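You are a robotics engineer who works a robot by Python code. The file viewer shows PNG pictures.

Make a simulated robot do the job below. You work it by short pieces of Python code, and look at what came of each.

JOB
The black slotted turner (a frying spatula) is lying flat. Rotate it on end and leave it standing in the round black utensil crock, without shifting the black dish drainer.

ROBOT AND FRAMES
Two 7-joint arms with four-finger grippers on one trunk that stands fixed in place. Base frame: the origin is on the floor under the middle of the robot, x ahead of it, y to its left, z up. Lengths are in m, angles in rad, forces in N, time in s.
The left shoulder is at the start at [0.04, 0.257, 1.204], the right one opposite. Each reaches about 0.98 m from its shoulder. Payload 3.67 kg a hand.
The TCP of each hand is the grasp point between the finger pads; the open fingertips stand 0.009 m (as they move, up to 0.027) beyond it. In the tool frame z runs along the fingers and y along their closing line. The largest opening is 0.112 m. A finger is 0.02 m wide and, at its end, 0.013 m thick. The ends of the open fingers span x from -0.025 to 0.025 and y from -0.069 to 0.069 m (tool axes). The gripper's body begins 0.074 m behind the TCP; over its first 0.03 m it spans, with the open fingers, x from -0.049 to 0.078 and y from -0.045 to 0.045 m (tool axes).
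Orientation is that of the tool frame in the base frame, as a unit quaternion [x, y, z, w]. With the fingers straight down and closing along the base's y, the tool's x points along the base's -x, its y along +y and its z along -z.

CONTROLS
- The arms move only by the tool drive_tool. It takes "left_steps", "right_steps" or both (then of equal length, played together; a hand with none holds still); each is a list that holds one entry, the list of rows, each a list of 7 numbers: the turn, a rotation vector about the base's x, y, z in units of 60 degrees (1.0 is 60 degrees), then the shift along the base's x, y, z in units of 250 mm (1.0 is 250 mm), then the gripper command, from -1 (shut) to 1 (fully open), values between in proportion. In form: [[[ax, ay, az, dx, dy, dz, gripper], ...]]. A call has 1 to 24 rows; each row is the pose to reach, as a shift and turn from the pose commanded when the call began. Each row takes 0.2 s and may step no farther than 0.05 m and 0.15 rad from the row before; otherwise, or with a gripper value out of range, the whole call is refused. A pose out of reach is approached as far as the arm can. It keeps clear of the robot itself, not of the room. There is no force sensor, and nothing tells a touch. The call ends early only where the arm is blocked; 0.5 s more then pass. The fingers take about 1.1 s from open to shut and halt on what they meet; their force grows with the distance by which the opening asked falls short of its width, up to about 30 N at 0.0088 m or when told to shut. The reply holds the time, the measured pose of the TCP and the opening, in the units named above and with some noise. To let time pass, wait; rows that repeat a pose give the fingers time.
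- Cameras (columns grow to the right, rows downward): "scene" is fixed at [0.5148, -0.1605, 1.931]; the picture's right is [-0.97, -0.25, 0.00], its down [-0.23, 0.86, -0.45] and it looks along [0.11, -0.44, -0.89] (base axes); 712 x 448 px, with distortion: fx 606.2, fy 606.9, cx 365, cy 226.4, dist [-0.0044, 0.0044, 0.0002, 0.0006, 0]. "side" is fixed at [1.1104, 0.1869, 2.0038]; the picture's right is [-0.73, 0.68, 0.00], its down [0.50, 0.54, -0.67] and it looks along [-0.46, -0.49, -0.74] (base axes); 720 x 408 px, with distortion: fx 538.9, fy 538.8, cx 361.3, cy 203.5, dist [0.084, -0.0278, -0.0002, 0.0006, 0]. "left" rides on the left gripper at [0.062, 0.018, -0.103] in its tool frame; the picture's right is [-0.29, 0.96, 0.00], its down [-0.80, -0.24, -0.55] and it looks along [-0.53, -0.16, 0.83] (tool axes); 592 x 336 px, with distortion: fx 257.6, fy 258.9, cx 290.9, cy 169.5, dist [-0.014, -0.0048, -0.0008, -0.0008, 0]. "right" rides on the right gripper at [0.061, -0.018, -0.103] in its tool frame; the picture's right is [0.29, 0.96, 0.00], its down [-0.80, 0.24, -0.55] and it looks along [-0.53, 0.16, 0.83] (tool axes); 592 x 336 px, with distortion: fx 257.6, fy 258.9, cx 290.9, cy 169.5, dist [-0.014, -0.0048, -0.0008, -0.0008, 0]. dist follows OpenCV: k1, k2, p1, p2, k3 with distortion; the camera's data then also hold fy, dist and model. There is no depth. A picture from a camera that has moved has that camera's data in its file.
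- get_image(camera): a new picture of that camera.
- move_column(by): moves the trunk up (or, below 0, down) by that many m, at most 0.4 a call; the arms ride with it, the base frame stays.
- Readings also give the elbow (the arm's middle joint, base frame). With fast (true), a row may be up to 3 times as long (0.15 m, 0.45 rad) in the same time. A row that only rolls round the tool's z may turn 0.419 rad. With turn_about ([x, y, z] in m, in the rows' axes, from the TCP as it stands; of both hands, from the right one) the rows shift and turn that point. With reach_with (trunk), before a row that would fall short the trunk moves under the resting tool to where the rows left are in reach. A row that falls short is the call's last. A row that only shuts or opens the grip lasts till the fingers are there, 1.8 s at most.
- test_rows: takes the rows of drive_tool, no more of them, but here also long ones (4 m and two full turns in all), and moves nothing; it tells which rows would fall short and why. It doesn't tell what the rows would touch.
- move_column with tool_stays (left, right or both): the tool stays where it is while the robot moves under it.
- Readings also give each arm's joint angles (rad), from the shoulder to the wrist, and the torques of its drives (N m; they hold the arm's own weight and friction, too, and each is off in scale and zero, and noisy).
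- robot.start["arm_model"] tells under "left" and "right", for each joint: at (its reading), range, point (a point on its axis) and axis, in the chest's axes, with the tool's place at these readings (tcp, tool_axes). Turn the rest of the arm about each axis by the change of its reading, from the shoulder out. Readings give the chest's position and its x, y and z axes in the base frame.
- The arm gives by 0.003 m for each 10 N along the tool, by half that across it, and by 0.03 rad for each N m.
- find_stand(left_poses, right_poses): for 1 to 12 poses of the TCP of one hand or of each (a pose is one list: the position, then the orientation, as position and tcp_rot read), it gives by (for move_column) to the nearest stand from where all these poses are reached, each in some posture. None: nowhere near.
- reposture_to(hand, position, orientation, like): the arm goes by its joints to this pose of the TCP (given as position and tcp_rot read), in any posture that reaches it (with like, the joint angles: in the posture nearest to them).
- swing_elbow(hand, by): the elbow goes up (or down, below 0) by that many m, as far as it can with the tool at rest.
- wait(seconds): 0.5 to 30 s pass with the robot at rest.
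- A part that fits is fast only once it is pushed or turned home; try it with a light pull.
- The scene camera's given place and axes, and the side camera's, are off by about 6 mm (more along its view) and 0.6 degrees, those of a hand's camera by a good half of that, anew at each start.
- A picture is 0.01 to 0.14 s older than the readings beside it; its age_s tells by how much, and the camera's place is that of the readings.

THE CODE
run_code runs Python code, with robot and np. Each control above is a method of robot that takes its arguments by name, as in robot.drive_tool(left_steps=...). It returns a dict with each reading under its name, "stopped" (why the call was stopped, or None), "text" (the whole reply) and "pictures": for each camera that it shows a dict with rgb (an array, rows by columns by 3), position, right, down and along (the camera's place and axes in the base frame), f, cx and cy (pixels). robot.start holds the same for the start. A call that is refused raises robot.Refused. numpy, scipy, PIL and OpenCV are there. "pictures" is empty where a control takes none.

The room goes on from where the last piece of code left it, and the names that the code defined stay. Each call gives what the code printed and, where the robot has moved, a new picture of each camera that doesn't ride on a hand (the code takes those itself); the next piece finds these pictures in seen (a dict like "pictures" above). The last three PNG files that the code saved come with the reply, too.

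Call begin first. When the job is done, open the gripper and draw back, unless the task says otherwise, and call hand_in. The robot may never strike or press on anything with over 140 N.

Request:
begin()

```text
The code runs in /workdir/runs/start0.
clock: 0.0
left_position: [0.5082, -0.0092, 1.1539]
left_tcp_rot: [0.0, 1.0, 0.0, -0.001]
left_opening: 0.112
left_joint angles: [1.941, 0.389, -1.58, 1.642, -1.222, 1.676, -1.871]
left_joint torques: [21.4, 1.19, 11.97, -3.42, 0.15, 0.3, -0.07]
left_elbow: [0.3554, 0.3628, 1.3278]
right_position: [0.561, -0.1239, 1.1528]
right_tcp_rot: [0.0, 1.0, 0.0, -0.001]
right_opening: 0.1121
right_joint angles: [2.327, 0.548, -2.119, 1.649, -0.953, 1.447, -2.257]
right_joint torques: [29.24, 0.73, 10.84, -9.96, 0.2, 0.28, 0.32]
right_elbow: [0.2811, -0.417, 1.4067]
trunk travel left (down, up): [-0.325, 0.189]
chest position: [0.0062, -0.001, 1.2039]
chest axes: [[1.0, 0.0, -0.0049], [0.0, 1.0, 0.0005], [0.0049, -0.0005, 1.0]]
at 0 s; pictures: scene, side
```

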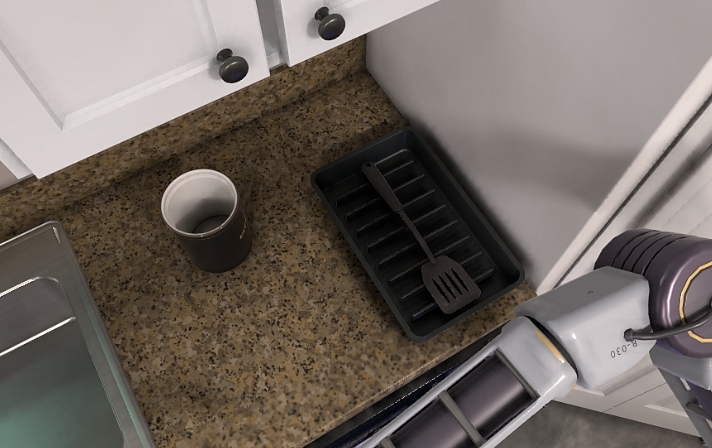

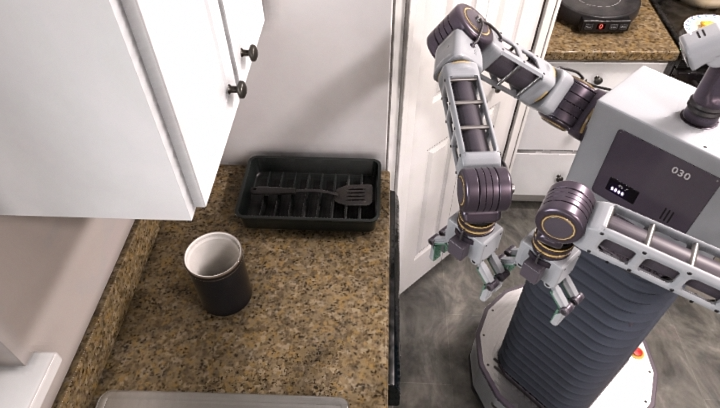

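```python
import numpy as np, cv2, json
from PIL import Image
s=robot.start
print(s.keys())
for k,v in s.items():
    if k not in('pictures','text'): print(k,v)
for c,p in s['pictures'].items():
    print(c,{k:v for k,v in p.items() if k!='rgb'})
def save(img,name,scale=2,crop=None):
    a=img
    if crop: a=a[crop[1]:crop[3],crop[0]:crop[2]]
    a=cv2.resize(a,None,fx=scale,fy=scale,interpolation=cv2.INTER_CUBIC)
    Image.fromarray(a).save(name)
save(s['pictures']['scene']['rgb'],'a.png',2)
save(s['pictures']['side']['rgb'],'b.png',2)
```

```text
dict_keys(['stopped', 'text', 'clock', 'left_position', 'left_tcp_rot', 'left_opening', 'left_joint angles', 'left_joint torques', 'left_elbow', 'right_position', 'right_tcp_rot', 'right_opening', 'right_joint angles', 'right_joint torques', 'right_elbow', 'trunk travel left (down, up)', 'chest position', 'chest axes', 'pictures', 'arm_model'])
stopped None
clock 0.0
left_position [0.5082, -0.0092, 1.1539]
left_tcp_rot [0.0, 1.0, 0.0, -0.001]
left_opening 0.112
left_joint angles [1.941, 0.389, -1.58, 1.642, -1.222, 1.676, -1.871]
left_joint torques [21.4, 1.19, 11.97, -3.42, 0.15, 0.3, -0.07]
left_elbow [0.3554, 0.3628, 1.3278]
right_position [0.561, -0.1239, 1.1528]
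right_tcp_rot [0.0, 1.0, 0.0, -0.001]
right_opening 0.1121
right_joint angles [2.327, 0.548, -2.119, 1.649, -0.953, 1.447, -2.257]
right_joint torques [29.24, 0.73, 10.84, -9.96, 0.2, 0.28, 0.32]
right_elbow [0.2811, -0.417, 1.4067]
trunk travel left (down, up) [-0.325, 0.189]
chest position [0.0062, -0.001, 1.2039]
chest axes [[1.0, 0.0, -0.0049], [0.0, 1.0, 0.0005], [0.0049, -0.0005, 1.0]]
arm_model {'left': {'at': [1.94063, 0.38956, -1.57882, 1.64183, -1.22243, 1.67552, -1.87187], 'range': [[-1.15192, 2.96706], [-0.40143, 2.56563], [-2.56563, 2.56563], [0.03491, 2.51327], [-2.86234, 2.86234], [-2.00713, 2.00713], [-3.00197, 3.00197]], 'point': [[0.0341, 0.1817, 0.001], [0.0341, 0.2572, 0.001], [0.1249, 0.2972, 0.0366], [0.3482, 0.3608, 0.1242], [0.4144, 0.2496, 0.1492], [0.4944, -0.0084, 0.1784], [0.4949, -0.0085, 0.1234]], 'axis': [[0.0, -1.0, 0.0005], [-0.366, 0.0005, 0.9306], [-0.8609, -0.38, -0.3384], [0.3632, 0.0069, -0.9317], [-0.2944, 0.9496, -0.1077], [0.9549, 0.2969, 0.008], [-0.0085, 0.0006, 1.0]], 'slides': [False, False, False, False, False, False, False], 'tcp': [0.4963, -0.0086, -0.0431], 'tool_axes': [[-1.0, -0.0004, -0.0085], [-0.0004, 1.0, -0.0006], [0.0085, -0.0006, -1.0]]}, 'right': {'at': [2.326, 0.54716, -2.11848, 1.64934, -0.95295, 1.44758, -2.25689], 'range': [[-1.15192, 2.96706], [-0.40143, 2.56563], [-2.56563, 2.56563], [0.03491, 2.51327], [-2.86234, 2.86234], [-2.00713, 2.00713], [-3.00197, 3.00197]], 'point': [[0.0341, -0.1804, 0.0012], [0.0341, -0.2559, 0.0012], [0.0994, -0.3107, 0.0633], [0.2736, -0.4151, 0.2058], [0.3759, -0.3319, 0.2095], [0.5471, -0.1233, 0.1775], [0.5475, -0.1234, 0.1225]], 'axis': [[0.0, -1.0, 0.0005], [0.689, -0.0004, -0.7248], [0.619, -0.52, 0.5886], [-0.3918, 0.4451, 0.8052], [0.63, 0.7676, -0.1177], [-0.7735, 0.6338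, -0.0073], [0.009, -0.0005, -1.0]], 'slides': [False, False, False, False, False, False, False], 'tcp': [0.549, -0.1235, -0.0439], 'tool_axes': [[-1.0, 0.0003, -0.009], [0.0003, 1.0, -0.0005], [0.009, -0.0005, -1.0]]}}
scene {'position': array([ 0.5148, -0.1605,  1.931 ]), 'right': array([-0.967 , -0.2547,  0.    ]), 'down': array([-0.2275,  0.8636, -0.4499]), 'along': array([ 0.1146, -0.4351, -0.8931]), 'f': 606.2, 'cx': 365.0, 'cy': 226.4, 'fy': 606.9, 'dist': array([-0.0044,  0.0044,  0.0002,  0.0006,  0.    ]), 'model': 'radial', 'age_s': 0.049}
right {'position': array([ 0.4988, -0.1439,  1.2554]), 'right': array([-2.884e-01,  9.575e-01,  1.000e-04]), 'down': array([0.7977, 0.2401, 0.5532]), 'along': array([ 0.5296,  0.1596, -0.8331]), 'f': 257.6, 'cx': 290.9, 'cy': 169.5, 'fy': 258.9, 'dist': array([-0.014 , -0.0048, -0.0008, -0.0008,  0.    ]), 'model': 'radial', 'age_s': 0.044}
left {'position': array([0.4469, 0.009 , 1.256 ]), 'right': array([0.287 , 0.9579, 0.0014]), 'down': array([ 0.7985, -0.24  ,  0.5521]), 'along': array([ 0.5292, -0.1573, -0.8337]), 'f': 257.6, 'cx': 290.9, 'cy': 169.5, 'fy': 258.9, 'dist': array([-0.014 , -0.0048, -0.0008, -0.0008,  0.    ]), 'model': 'radial', 'age_s': 0.032}
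side {'position': array([1.1104, 0.1869, 2.0038]), 'right': array([-0.7336,  0.6795,  0.    ]), 'down': array([ 0.5033,  0.5433, -0.6719]), 'along': array([-0.4566, -0.4929, -0.7406]), 'f': 538.9, 'cx': 361.3, 'cy': 203.5, 'fy': 538.8, 'dist': array([ 0.084 , -0.0278, -0.0002,  0.0006,  0.    ]), 'model': 'radial', 'age_s': 0.047}
at 0 s; pictures: a.png, b.png
```

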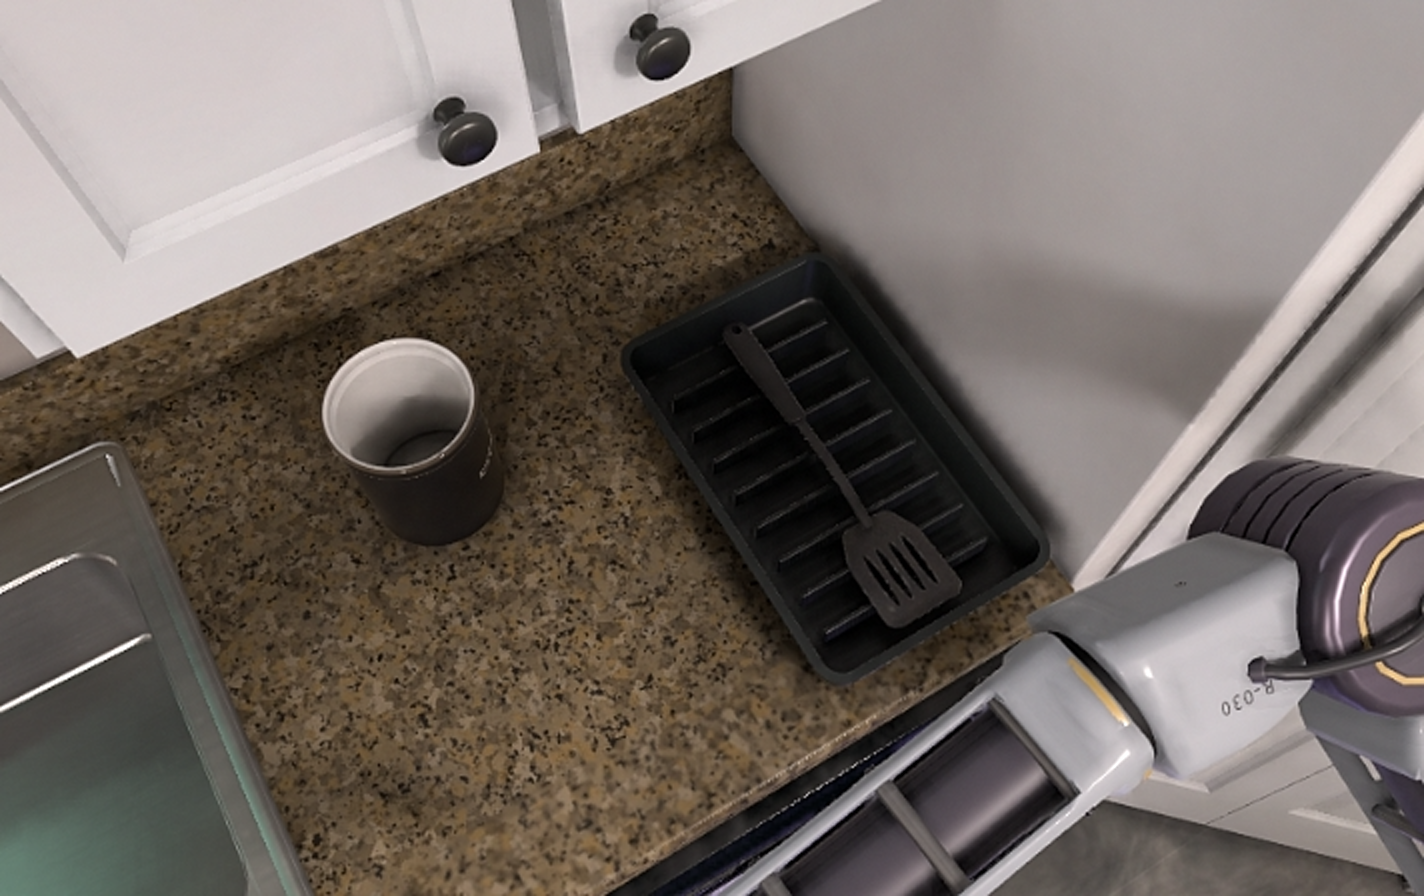

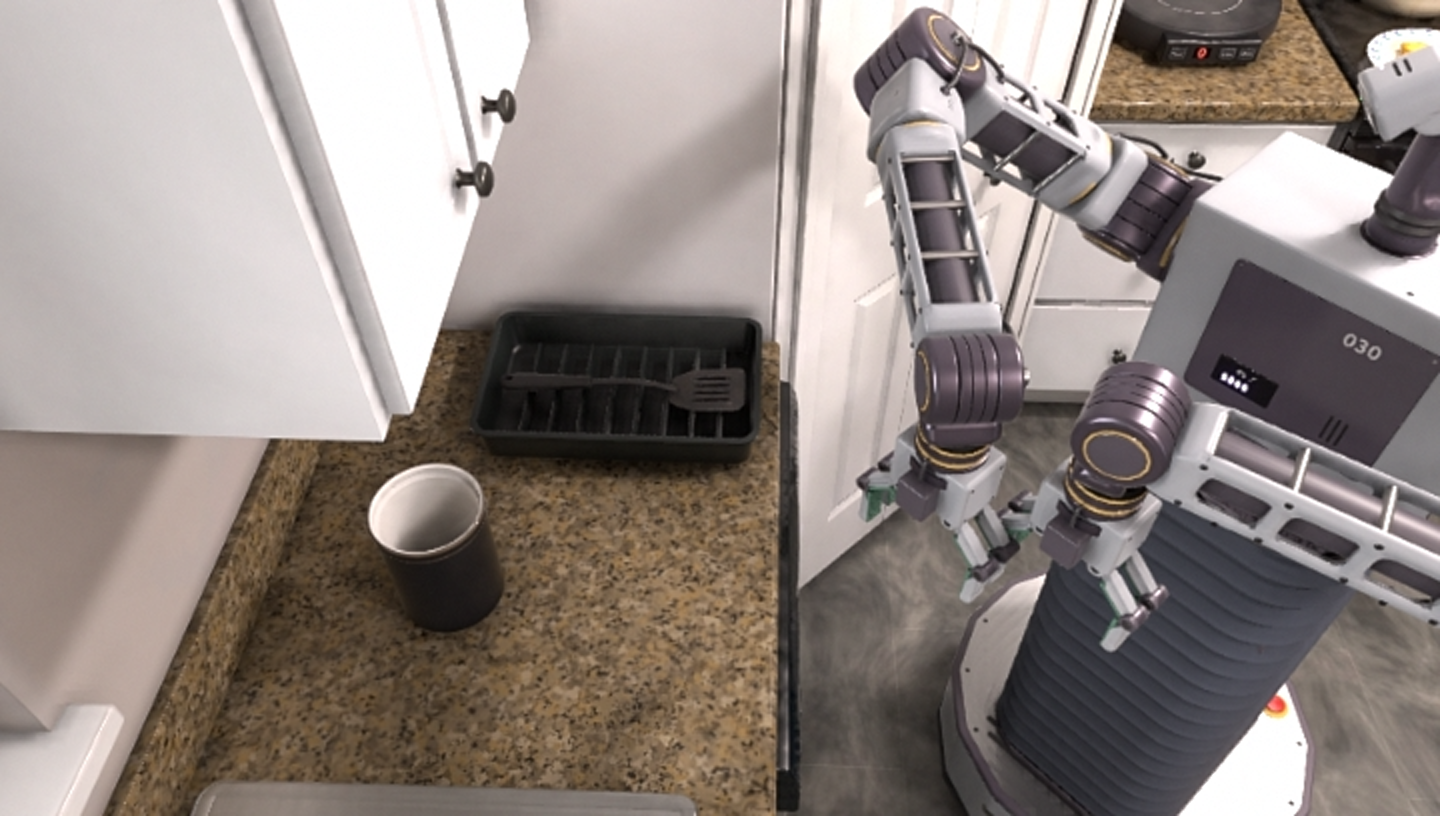

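```python
def ray(p,u,v):
    K=np.array([[p['f'],0,p['cx']],[0,p['fy'],p['cy']],[0,0,1]])
    x=cv2.undistortPoints(np.array([[[u,v]]],float),K,np.array(p['dist'],float))[0,0]
    d=x[0]*p['right']+x[1]*p['down']+p['along']
    return np.array(p['position']),d/np.linalg.norm(d)
def proj(p,X):
    X=np.atleast_2d(np.array(X,float))
    R=np.array([p['right'],p['down'],p['along']])
    Xc=(X-p['position'])@R.T
    K=np.array([[p['f'],0,p['cx']],[0,p['fy'],p['cy']],[0,0,1]])
    return cv2.projectPoints(Xc,np.zeros(3),np.zeros(3),K,np.array(p['dist'],float))[0][:,0]
def tri(obs):
    A=np.zeros((3,3));b=np.zeros(3);rs=[]
    for p,u,v in obs:
        o,d=ray(p,u,v);M=np.eye(3)-np.outer(d,d);A+=M;b+=M@o;rs.append((o,M))
    X=np.linalg.solve(A,b)
    return X,[round(float(np.linalg.norm(M@(X-o))),4) for o,M in rs]
def onz(p,u,v,z):
    o,d=ray(p,u,v);return o+d*(z-o[2])/d[2]
def crop(p,name,box,scale=5,gamma=0.6,grid=True):
    a=p['rgb'][box[1]:box[3],box[0]:box[2]]
    a=(255*(a/255.)**gamma).astype(np.uint8)
    a=cv2.resize(a,None,fx=scale,fy=scale,interpolation=cv2.INTER_CUBIC).copy()
    if grid:
        for u in range((box[0]//20+1)*20,box[2],20):
            x=int((u-box[0]+.5)*scale);cv2.line(a,(x,0),(x,10),(255,255,0),1);cv2.putText(a,str(u),(x-12,22),0,0.4,(255,255,0),1)
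        for v in range((box[1]//20+1)*20,box[3],20):
            y=int((v-box[1]+.5)*scale);cv2.line(a,(0,y),(10,y),(255,255,0),1);cv2.putText(a,str(v),(12,y+4),0,0.4,(255,255,0),1)
    Image.fromarray(a).save(name)
P0=s['pictures']
crop(P0['scene'],'a.png',(300,115,540,350),5)
crop(P0['side'],'b.png',(170,140,400,330),6)
crop(P0['scene'],'c.png',(140,150,280,290),6)
```

```text
at 0 s; pictures: a.png, b.png, c.png
```

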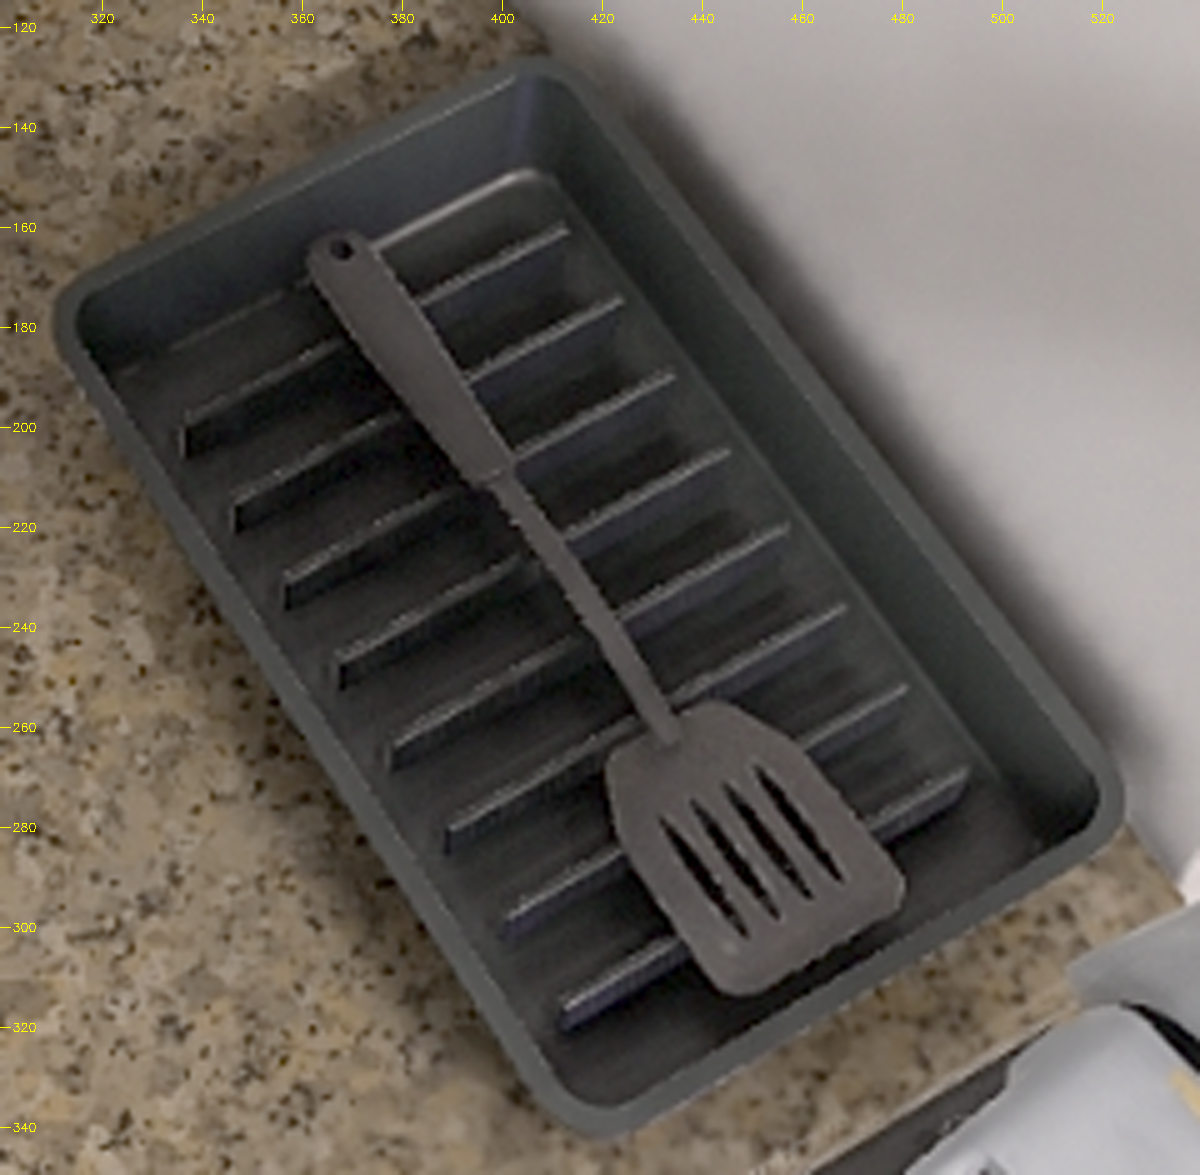

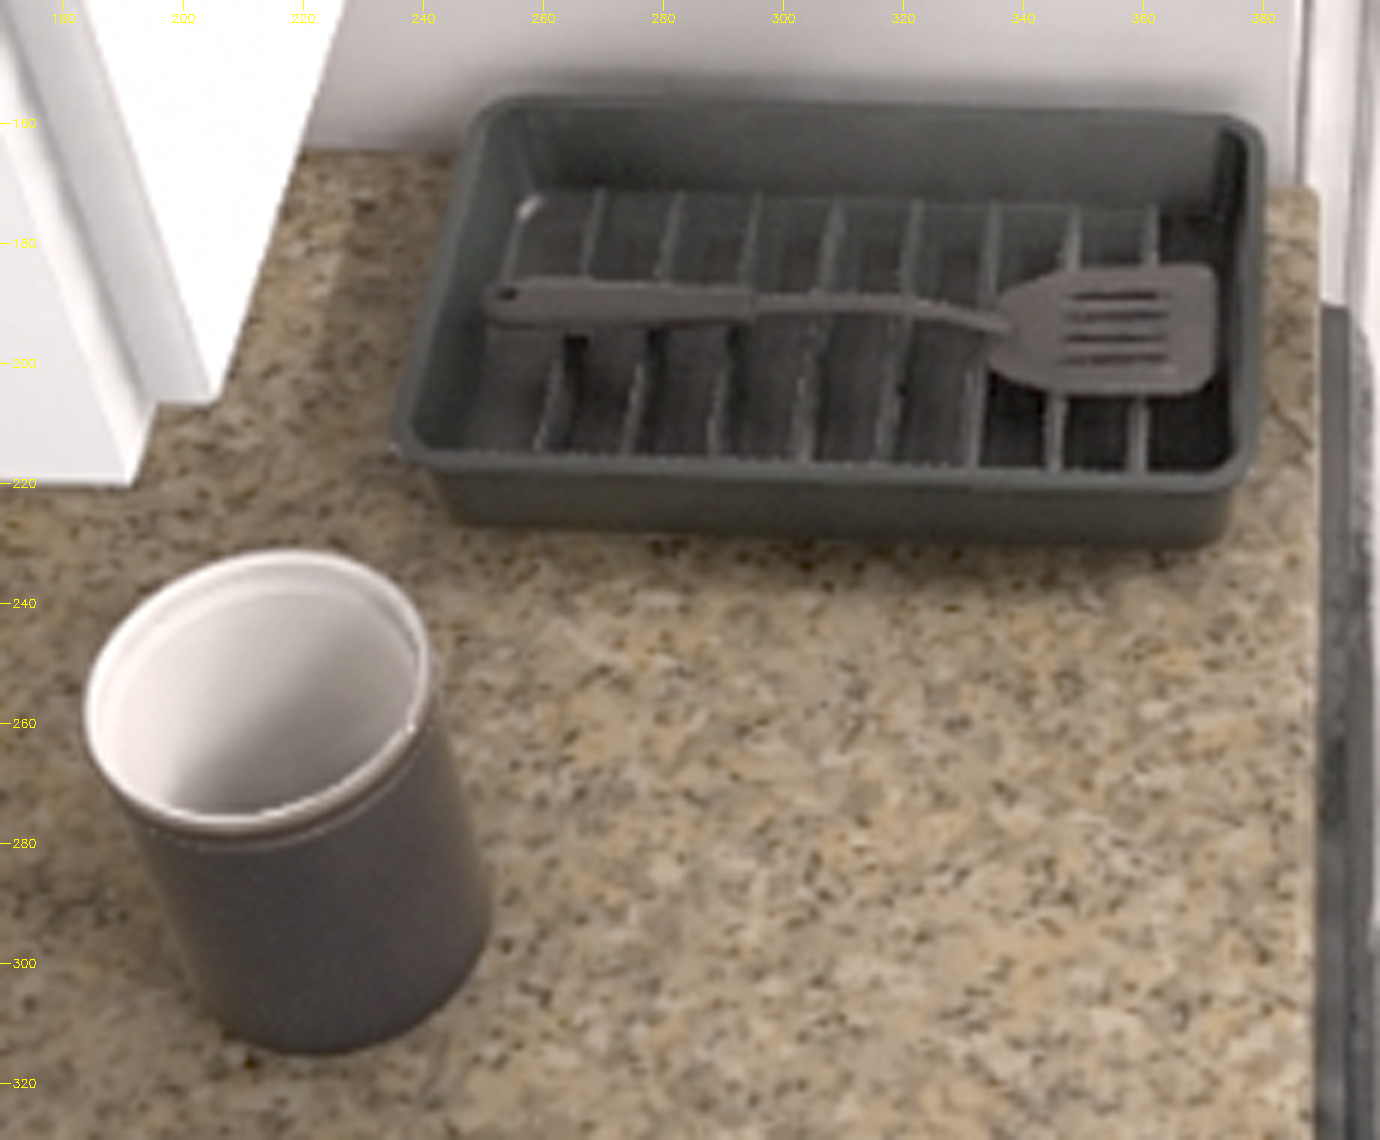

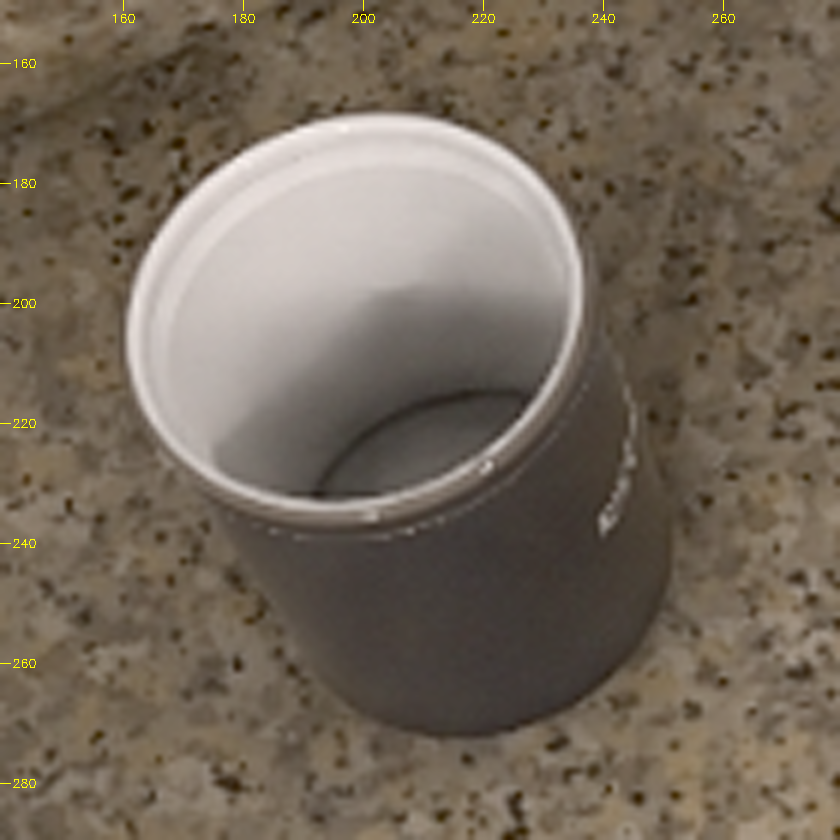

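```python
sc,sd=P0['scene'],P0['side']
def A(x,y): return (300+x/5-.5,115+y/5-.5)
def B(x,y): return (170+x/6-.5,140+y/6-.5)
def C(x,y): return (140+x/6-.5,150+y/6-.5)
pts={
'hole':(A(341,249),B(508,293)),
'handle_end':(A(493,474),B(752,299)),
'neck':(A(672,742),B(1010,327)),
'blade_tip_mid':(A(820,955),B(1216,328)),
'slot1a':(A(662,815),B(1064,359)),
'slot1b':(A(747,940),B(1172,359)),
'slot4a':(A(757,765),B(1070,296)),
'slot4b':(A(843,885),B(1172,296)),
'dr_c1':(A(60,310),B(400,455)),
'dr_c2':(A(540,60),B(495,100)),
'dr_c3':(A(1120,805),B(1258,122)),
'dr_c4':(A(595,1130),B(1245,478)),
'rib1far':(A(568,230),B(602,190)),
'rib8far':(A(966,770),B(1153,206)),
'crock_top':(C(355,314),B(259,688)),
'knob1':((467/2,137/2),(484/2,179/2)),
'knob2':((662/2,52/2),(507/2,105/2)),
'cab_corner':((76/2,357/2),(411/2,413/2)),
'counter_corner':((1075/2,588/2),(779/2,343/2)),
}
T={}
for k,(a,b) in pts.items():
    X,r=tri([(sc,*a),(sd,*b)]);T[k]=X;print(k,X.round(4),r)
```

```text
hole [ 0.6571 -0.7265  0.9953] [0.0122, 0.0122]
handle_end [ 0.5825 -0.6514  0.9951] [0.0117, 0.0117]
neck [ 0.5008 -0.5767  0.9755] [0.0117, 0.0117]
blade_tip_mid [ 0.4378 -0.5131  0.9784] [0.012, 0.012]
slot1a [ 0.4979 -0.547   0.9775] [0.0135, 0.0135]
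slot1b [ 0.4622 -0.5141  0.9752] [0.0113, 0.0113]
slot4a [ 0.4706 -0.5732  0.9776] [0.0133, 0.0133]
slot4b [ 0.435  -0.5424  0.9736] [0.0107, 0.0107]
dr_c1 [ 0.7464 -0.6728  1.0027] [0.0113, 0.0113]
dr_c2 [ 0.6034 -0.8058  1.0222] [0.0128, 0.0128]
dr_c3 [ 0.354  -0.5764  1.0059] [0.0139, 0.0139]
dr_c4 [ 0.4969 -0.4333  0.9922] [0.0114, 0.0114]
rib1far [ 0.5807 -0.7661  0.9786] [0.0123, 0.0123]
rib8far [ 0.4014 -0.5931  0.9717] [0.0125, 0.0125]
crock_top [ 0.8784 -0.5302  1.1014] [0.0096, 0.0096]
knob1 [ 0.7431 -0.5178  1.4572] [0.0099, 0.0099]
knob2 [ 0.6644 -0.5943  1.4596] [0.0101, 0.0101]
cab_corner [ 0.9144 -0.3791  1.3999] [0.008, 0.008]
counter_corner [ 0.3124 -0.5785  0.9342] [0.0169, 0.0169]
at 0 s; pictures: none, as the robot has not moved
```

```python
from scipy.spatial.transform import Rotation as Rot
from scipy.optimize import least_squares
AM=s['arm_model']
def fk(q,hand='right',chest=None,axes=None):
    m=AM[hand]
    chest=np.array(state['chest position'] if chest is None else chest); Rc=np.array(state['chest axes'] if axes is None else axes).T
    R=np.eye(3);t=np.zeros(3);pts=[]
    for i in range(7):
        p=np.array(m['point'][i]);a=np.array(m['axis'][i]);a=a/np.linalg.norm(a)
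        pts.append(R@p+t)
        Ri=Rot.from_rotvec(a*(q[i]-m['at'][i])).as_matrix()
        t=R@(p-Ri@p)+t;R=R@Ri
    tcp=R@np.array(m['tcp'])+t;TA=R@np.array(m['tool_axes']).T
    return chest+Rc@tcp,Rc@TA,np.array([chest+Rc@p for p in pts])
state=s
print(fk(s['right_joint angles']))
r=robot.get_image(camera='right');print(r.keys());print(r['text'])
save(r['pictures']['right']['rgb'],'a.png',2)
r2=robot.get_image(camera='left');save(r2['pictures']['left']['rgb'],'b.png',2)
```

```text
(array([ 0.55534841, -0.12488754,  1.15773746]), array([[-1.00003710e+00,  1.36931958e-03,  5.38726794e-03],
       [ 1.38060239e-03,  9.99999033e-01,  7.96153747e-04],
       [-5.38601758e-03,  8.00831750e-04, -1.00003793e+00]]), array([[ 0.04030588, -0.1814006 ,  1.20484271],
       [ 0.04030592, -0.2569006 ,  1.20480496],
       [ 0.10581489, -0.31180731,  1.26659154],
       [ 0.28051408, -0.41647446,  1.40828679],
       [ 0.38292826, -0.33339942,  1.41164925],
       [ 0.55424838, -0.12497462,  1.37914564],
       [ 0.55444959, -0.12500322,  1.32414381]]))
dict_keys(['stopped', 'text', 'taken', 'pictures'])
taken
at 0 s; pictures: a.png, b.png
```

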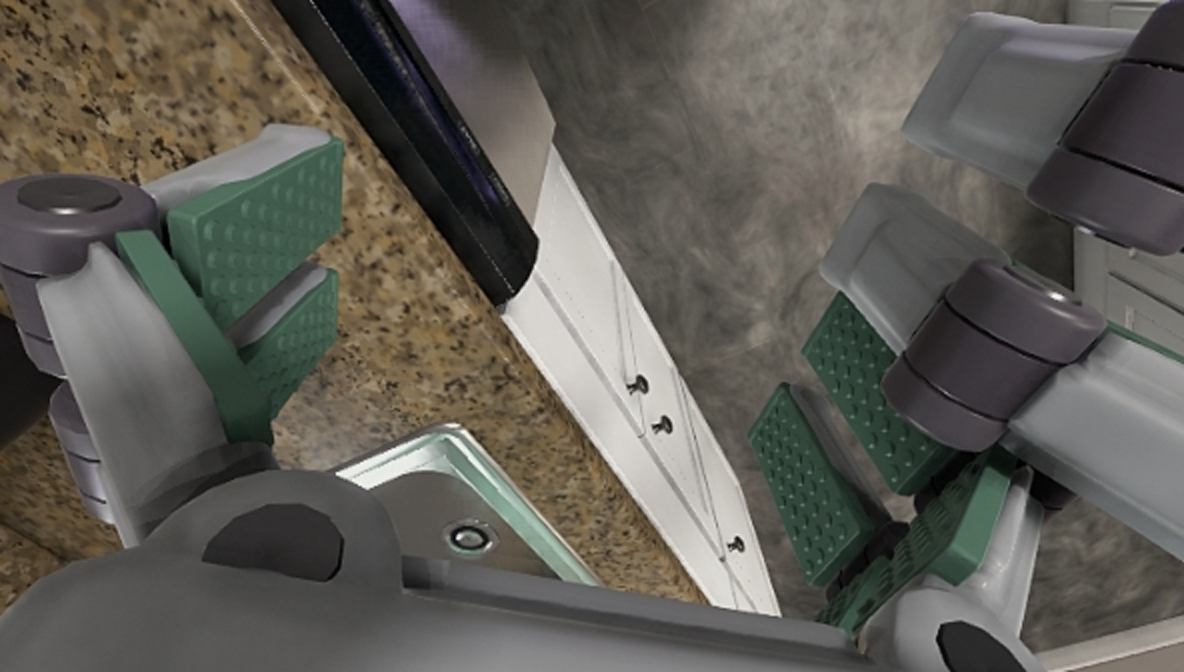

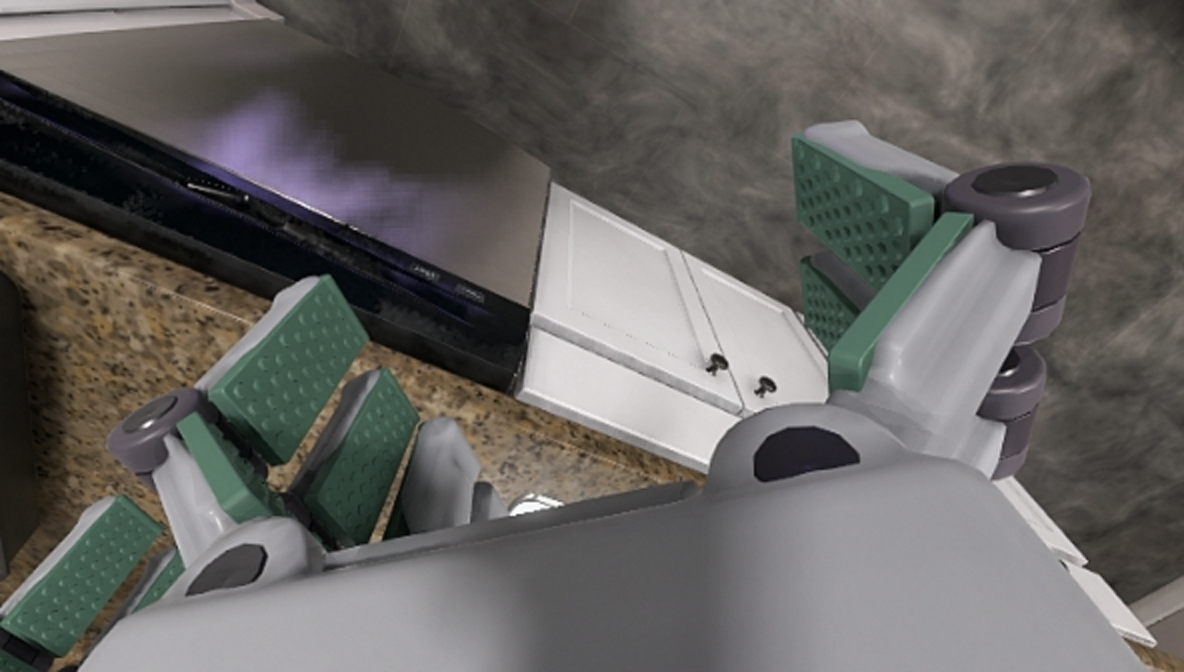

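```python
# counter front edge / side wall directions
for (p,uv) in [(sc,(310,445)),(sc,(500,317)),(sc,(537,294)),(sc,(367,69)),(sc,(400,108)),(sd,(389,172)),(sd,(388,400)),(sd,(222,165))]:
    print(uv,onz(p,*uv,0.93).round(3))
print('door floor',onz(sd,400,295,0).round(3),onz(sd,470,245,0).round(3))
Dv=np.array([0.73,-0.683,0]);Dv/=np.linalg.norm(Dv);Av=np.array([-Dv[1],Dv[0],0]);Z=np.array([0,0,1.])
def W(a,d,z): return a*Av+d*Dv+z*Z
def L(p): p=np.array(p);return np.stack([p@Av,p@Dv,p@Z],-1)
for k,v in T.items(): print(k,L(v).round(3))
def frame(x,z):
    z=np.array(z,float);z/=np.linalg.norm(z);x=np.array(x,float);x=x-z*(x@z);x/=np.linalg.norm(x);return np.array([x,np.cross(z,x),z]).T
rng=np.array(AM['right']['range'])
def ik(p,R,q0,chest=None,w=0.01):
    def f(q):
        t,Rq,_=fk(q,chest=chest)
        return np.r_[(t-p)*5,Rot.from_matrix(Rq@R.T).as_rotvec(),w*(q-q0)]
    o=least_squares(f,np.clip(q0,rng[:,0]+1e-3,rng[:,1]-1e-3),bounds=(rng[:,0],rng[:,1]))
    return o.x,np.linalg.norm(o.fun[:6])
q=np.array(s['right_joint angles'])
p0=np.array(s['right_position']);R0=Rot.from_quat(s['right_tcp_rot']).as_matrix()
pg=W(-0.078,0.79,1.0);Rg=frame(-Dv,-Z)
for t in np.linspace(0,1,8):
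    R=Rot.from_rotvec(Rot.from_matrix(Rg@R0.T).as_rotvec()*t).as_matrix()@R0
    q,e=ik(p0+(pg+0.15*Z-p0)*t,R,q);print(q.round(2),round(e,3),'elbow',L(fk(q)[2][3]).round(3))
```

```text
(310, 445) [ 0.629 -0.256  0.93 ]
(500, 317) [ 0.374 -0.539  0.93 ]
(537, 294) [ 0.318 -0.597  0.93 ]
(367, 69) [ 0.735 -1.011  0.93 ]
(400, 108) [ 0.643 -0.929  0.93 ]
(389, 172) [ 0.309 -0.563  0.93 ]
(388, 400) [ 0.771 -0.101  0.93 ]
(222, 165) [ 0.64  -0.908  0.93 ]
door floor [ 0.116 -0.639  0.   ] [-0.32  -0.609  0.   ]
hole [-0.082  0.976  0.995]
handle_end [-0.078  0.87   0.995]
neck [-0.079  0.76   0.976]
blade_tip_mid [-0.076  0.67   0.978]
slot1a [-0.059  0.737  0.977]
slot1b [-0.06   0.689  0.975]
slot4a [-0.097  0.735  0.978]
slot4b [-0.099  0.688  0.974]
dr_c1 [0.019 1.005 1.003]
dr_c2 [-0.176  0.991  1.022]
dr_c3 [-0.179  0.652  1.006]
dr_c4 [0.023 0.659 0.992]
rib1far [-0.163  0.947  0.979]
rib8far [-0.159  0.698  0.972]
crock_top [0.213 1.004 1.101]
knob1 [0.13  0.896 1.457]
knob2 [0.02  0.891 1.46 ]
cab_corner [0.348 0.927 1.4  ]
counter_corner [-0.209  0.623  0.934]
[ 2.31  0.54 -2.12  1.63 -0.95  1.45 -2.27] 0.0 elbow [-0.106  0.49   1.406]
[ 2.36  0.68 -2.18  1.7  -0.99  1.47 -2.24] 0.0 elbow [-0.158  0.5    1.398]
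[ 2.42  0.82 -2.25  1.73 -1.04  1.5  -2.23] 0.0 elbow [-0.207  0.505  1.386]
[ 2.47  0.94 -2.31  1.73 -1.09  1.55 -2.22] 0.0 elbow [-0.249  0.505  1.368]
[ 2.52  1.05 -2.36  1.7  -1.15  1.6  -2.23] 0.0 elbow [-0.285  0.502  1.348]
[ 2.56  1.15 -2.4   1.64 -1.21  1.65 -2.26] 0.0 elbow [-0.312  0.498  1.328]
[ 2.59  1.22 -2.43  1.55 -1.27  1.7  -2.29] 0.0 elbow [-0.33   0.495  1.312]
[ 2.6   1.25 -2.46  1.41 -1.32  1.72 -2.34] 0.0 elbow [-0.339  0.493  1.303]
at 0 s; pictures: none, as the robot has not moved
```

```python
def roomdist(P):
    P=np.atleast_2d(P);l=L(P)
    # side wall + door as a 2D polygon solid
    c=W(-0.2,0.60,0)[:2]
    segs=[(W(-0.2,1.3,0)[:2],c),(c,np.array([-0.6,c[1]-0.02]))]
    dm=np.full(len(P),9.)
    for a,b in segs:
        t=np.clip(((P[:,:2]-a)@(b-a))/((b-a)@(b-a)),0,1);dm=np.minimum(dm,np.linalg.norm(P[:,:2]-a-t[:,None]*(b-a),axis=1))
    inside=(l[:,0]<-0.2)&(P[:,1]<c[1]);dm=np.where(inside,-dm,dm)
    def box(lo,hi):
        e=np.maximum(np.maximum(np.array(lo)-l,l-np.array(hi)),0);return np.linalg.norm(e,axis=1)
    cab=np.minimum(box((-0.3,0.92,1.385),(0.36,1.3,2.3)),box((0.0,0.875,1.43),(0.15,0.93,1.48)))
    cnt=box((-0.3,0.60,0),(2,1.3,0.935))
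    return dm,cab,cnt
def armclear(q,chest=None):
    t,R,pts=fk(q,chest=chest)
    up=np.linspace(pts[1],pts[3],8);fo=np.linspace(pts[3],pts[5],10);ha=np.linspace(pts[5],t-0.09*R[:,2],4)
    P=np.r_[up,fo,ha]
    return [round(float(x.min()),3) for x in roomdist(P)]
def postures(p,R,chestz,n=40,seed=0):
    rs=np.random.RandomState(seed);ch=np.array([0.0062,-0.001,chestz]);out=[]
    for i in range(n):
        q0=rs.uniform(rng[:,0],rng[:,1]);q,e=ik(p,R,q0,chest=ch,w=0.003)
        if e<0.01: out.append((q,armclear(q,ch),fk(q,chest=ch)[2][3]))
    return out
for cz in (1.05,1.204,1.38):
    print('chest',cz)
    o=postures(pg,Rg,cz,60)
    o=[x for x in o if x[1][0]>0.09]
    o.sort(key=lambda x:x[2][2])
    for q,c,e in o: print(q.round(2),c,L(e).round(2),'margin',np.minimum(q-rng[:,0],rng[:,1]-q).min().round(2))
```

```text
chest 1.05
[ 1.54 -0.09  1.12  1.41 -1.46 -2.01 -0.54] [0.122, 0.209, 0.155] [0.08 0.46 1.06] margin 0.0
[ 1.54 -0.09  1.12  1.41 -1.46 -2.01 -0.54] [0.122, 0.209, 0.155] [0.08 0.46 1.06] margin 0.0
[ 1.54 -0.09  1.12  1.41 -1.46 -2.01 -0.54] [0.122, 0.209, 0.155] [0.08 0.46 1.06] margin 0.0
[ 1.54 -0.09  1.12  1.41  1.68  2.01  2.6 ] [0.122, 0.209, 0.155] [0.08 0.46 1.06] margin 0.0
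[ 1.54 -0.09  1.12  1.41  1.68  2.01  2.6 ] [0.122, 0.209, 0.155] [0.08 0.46 1.06] margin 0.0
[ 1.54 -0.09  1.12  1.41  1.68  2.01  2.6 ] [0.122, 0.209, 0.155] [0.08 0.46 1.06] margin 0.0
[ 1.57 -0.1   1.16  1.41  1.64  1.98  2.6 ] [0.122, 0.209, 0.155] [0.08 0.46 1.06] margin 0.03
[ 1.66 -0.13  1.26  1.41 -1.61 -1.9  -0.55] [0.122, 0.209, 0.155] [0.09 0.45 1.09] margin 0.11
[ 1.68 -0.14  1.29  1.41  1.51  1.88  2.6 ] [0.122, 0.209, 0.155] [0.09 0.45 1.1 ] margin 0.12
[ 1.75 -0.15  1.37  1.41  1.43  1.82  2.6 ] [0.122, 0.209, 0.155] [0.09 0.44 1.12] margin 0.19
[ 1.88 -0.17  1.53  1.41  1.28  1.71  2.63] [0.122, 0.209, 0.155] [0.09 0.43 1.16] margin 0.23
[ 2.14 -0.14  1.85  1.41 -2.15 -1.5  -0.42] [0.122, 0.209, 0.155] [0.06 0.41 1.23] margin 0.26
[ 2.27 -0.09  2.02  1.41  0.81  1.4   2.81] [0.122, 0.209, 0.155] [0.03 0.41 1.27] margin 0.2
[ 2.28 -0.08  2.03  1.41  0.8   1.39  2.81] [0.122, 0.209, 0.155] [0.03 0.41 1.27] margin 0.19
[2.49 0.06 2.31 1.41 0.45 1.26 3.  ] [0.122, 0.209, 0.155] [-0.04  0.4   1.32] margin 0.0
chest 1.204
[ 1.12 -0.06  1.02  1.52 -1.04 -2.01 -0.45] [0.122, 0.209, 0.155] [0.06 0.45 1.07] margin 0.0
[ 1.12 -0.06  1.02  1.51  2.1   2.01  2.69] [0.122, 0.209, 0.155] [0.06 0.45 1.07] margin 0.0
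[ 1.15 -0.08  1.05  1.51  2.06  1.98  2.68] [0.122, 0.209, 0.155] [0.06 0.44 1.07] margin 0.02
[ 1.16 -0.08  1.06  1.52 -1.09 -1.98 -0.47] [0.122, 0.209, 0.155] [0.07 0.44 1.08] margin 0.03
[ 1.22 -0.12  1.13  1.51  1.96  1.92  2.64] [0.122, 0.209, 0.155] [0.08 0.44 1.1 ] margin 0.09
[ 1.41 -0.18  1.35  1.51  1.74  1.75  2.59] [0.122, 0.209, 0.155] [0.1  0.44 1.16] margin 0.22
[ 1.43 -0.18  1.37  1.51  1.73  1.74  2.59] [0.122, 0.209, 0.155] [0.1  0.44 1.16] margin 0.22
[ 1.48 -0.19  1.43  1.52 -1.48 -1.69 -0.56] [0.122, 0.209, 0.155] [0.11 0.44 1.18] margin 0.21
[ 1.5  -0.19  1.45  1.51  1.65  1.67  2.58] [0.122, 0.209, 0.155] [0.11 0.44 1.18] margin 0.21
[ 1.67 -0.2   1.64  1.51  1.47  1.52  2.58] [0.122, 0.209, 0.155] [0.11 0.43 1.24] margin 0.2
[ 1.76 -0.19  1.74  1.51  1.38  1.45  2.59] [0.122, 0.209, 0.155] [0.1  0.43 1.26] margin 0.21
[ 1.93 -0.14  1.94  1.52 -1.96 -1.3  -0.5 ] [0.122, 0.209, 0.155] [0.08 0.44 1.32] margin 0.26
[ 2.12 -0.04  2.16  1.51  0.92  1.13  2.74] [0.122, 0.209, 0.155] [0.04 0.44 1.37] margin 0.26
[ 2.15 -0.02  2.19  1.51  0.88  1.11  2.76] [0.122, 0.209, 0.155] [0.03 0.44 1.38] margin 0.24
[2.36 0.18 2.46 1.51 0.44 0.95 3.  ] [0.122, 0.209, 0.155] [-0.04  0.45  1.43] margin 0.0
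[2.36 0.18 2.46 1.51 0.44 0.95 3.  ] [0.122, 0.209, 0.155] [-0.04  0.45  1.43] margin 0.0
chest 1.38
[ 0.53  0.2   0.65  1.42 -0.18 -1.96  0.02] [0.115, 0.209, 0.155] [-0.09  0.41  1.1 ] margin 0.05
[ 0.56  0.16  0.7   1.42 -0.26 -1.95 -0.03] [0.122, 0.209, 0.155] [-0.08  0.41  1.1 ] margin 0.06
[0.65 0.07 0.82 1.42 2.69 1.91 3.  ] [0.122, 0.209, 0.155] [-0.04  0.41  1.12] margin 0.0
[ 0.81 -0.05  1.04  1.42 -0.72 -1.81 -0.29] [0.122, 0.209, 0.155] [0.02 0.41 1.15] margin 0.2
[ 0.97 -0.12  1.22  1.42  2.21  1.7   2.75] [0.122, 0.209, 0.155] [0.05 0.41 1.19] margin 0.26
[ 0.97 -0.13  1.23  1.42 -0.94 -1.7  -0.4 ] [0.122, 0.209, 0.155] [0.05 0.41 1.19] margin 0.28
[ 1.11 -0.16  1.39  1.42  2.04  1.59  2.68] [0.122, 0.209, 0.155] [0.07 0.42 1.23] margin 0.24
[ 1.29 -0.17  1.61  1.42 -1.31 -1.44 -0.52] [0.122, 0.209, 0.155] [0.09 0.43 1.28] margin 0.23
[ 1.31 -0.17  1.64  1.42  1.81  1.42  2.62] [0.122, 0.209, 0.155] [0.09 0.43 1.29] margin 0.23
[ 1.33 -0.17  1.66  1.42  1.79  1.41  2.61] [0.122, 0.209, 0.155] [0.09 0.43 1.29] margin 0.23
[ 1.34 -0.17  1.68  1.42  1.78  1.4   2.61] [0.122, 0.209, 0.155] [0.09 0.44 1.3 ] margin 0.23
[ 1.51 -0.13  1.89  1.42  1.58  1.24  2.59] [0.122, 0.209, 0.155] [0.09 0.45 1.35] margin 0.27
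[ 1.56 -0.12  1.94  1.42  1.53  1.2   2.59] [0.122, 0.209, 0.155] [0.09 0.45 1.36] margin 0.28
[ 1.6  -0.1   2.    1.42 -1.67 -1.16 -0.54] [0.122, 0.209, 0.155] [0.08 0.46 1.38] margin 0.3
[1.85 0.07 2.31 1.42 1.08 0.91 2.68] [0.122, 0.209, 0.155] [0.04 0.49 1.46] margin 0.25
[1.92 0.14 2.41 1.42 0.93 0.83 2.75] [0.122, 0.209, 0.155] [0.02 0.5  1.48] margin 0.15
[2.02 0.27 2.57 1.42 0.63 0.73 2.9 ] [0.122, 0.209, 0.155] [-0.03  0.51  1.5 ] margin 0.0
[2.02 0.27 2.57 1.42 0.63 0.73 2.9 ] [0.122, 0.209, 0.155] [-0.03  0.51  1.5 ] margin 0.0
at 0 s; pictures: none, as the robot has not moved
```

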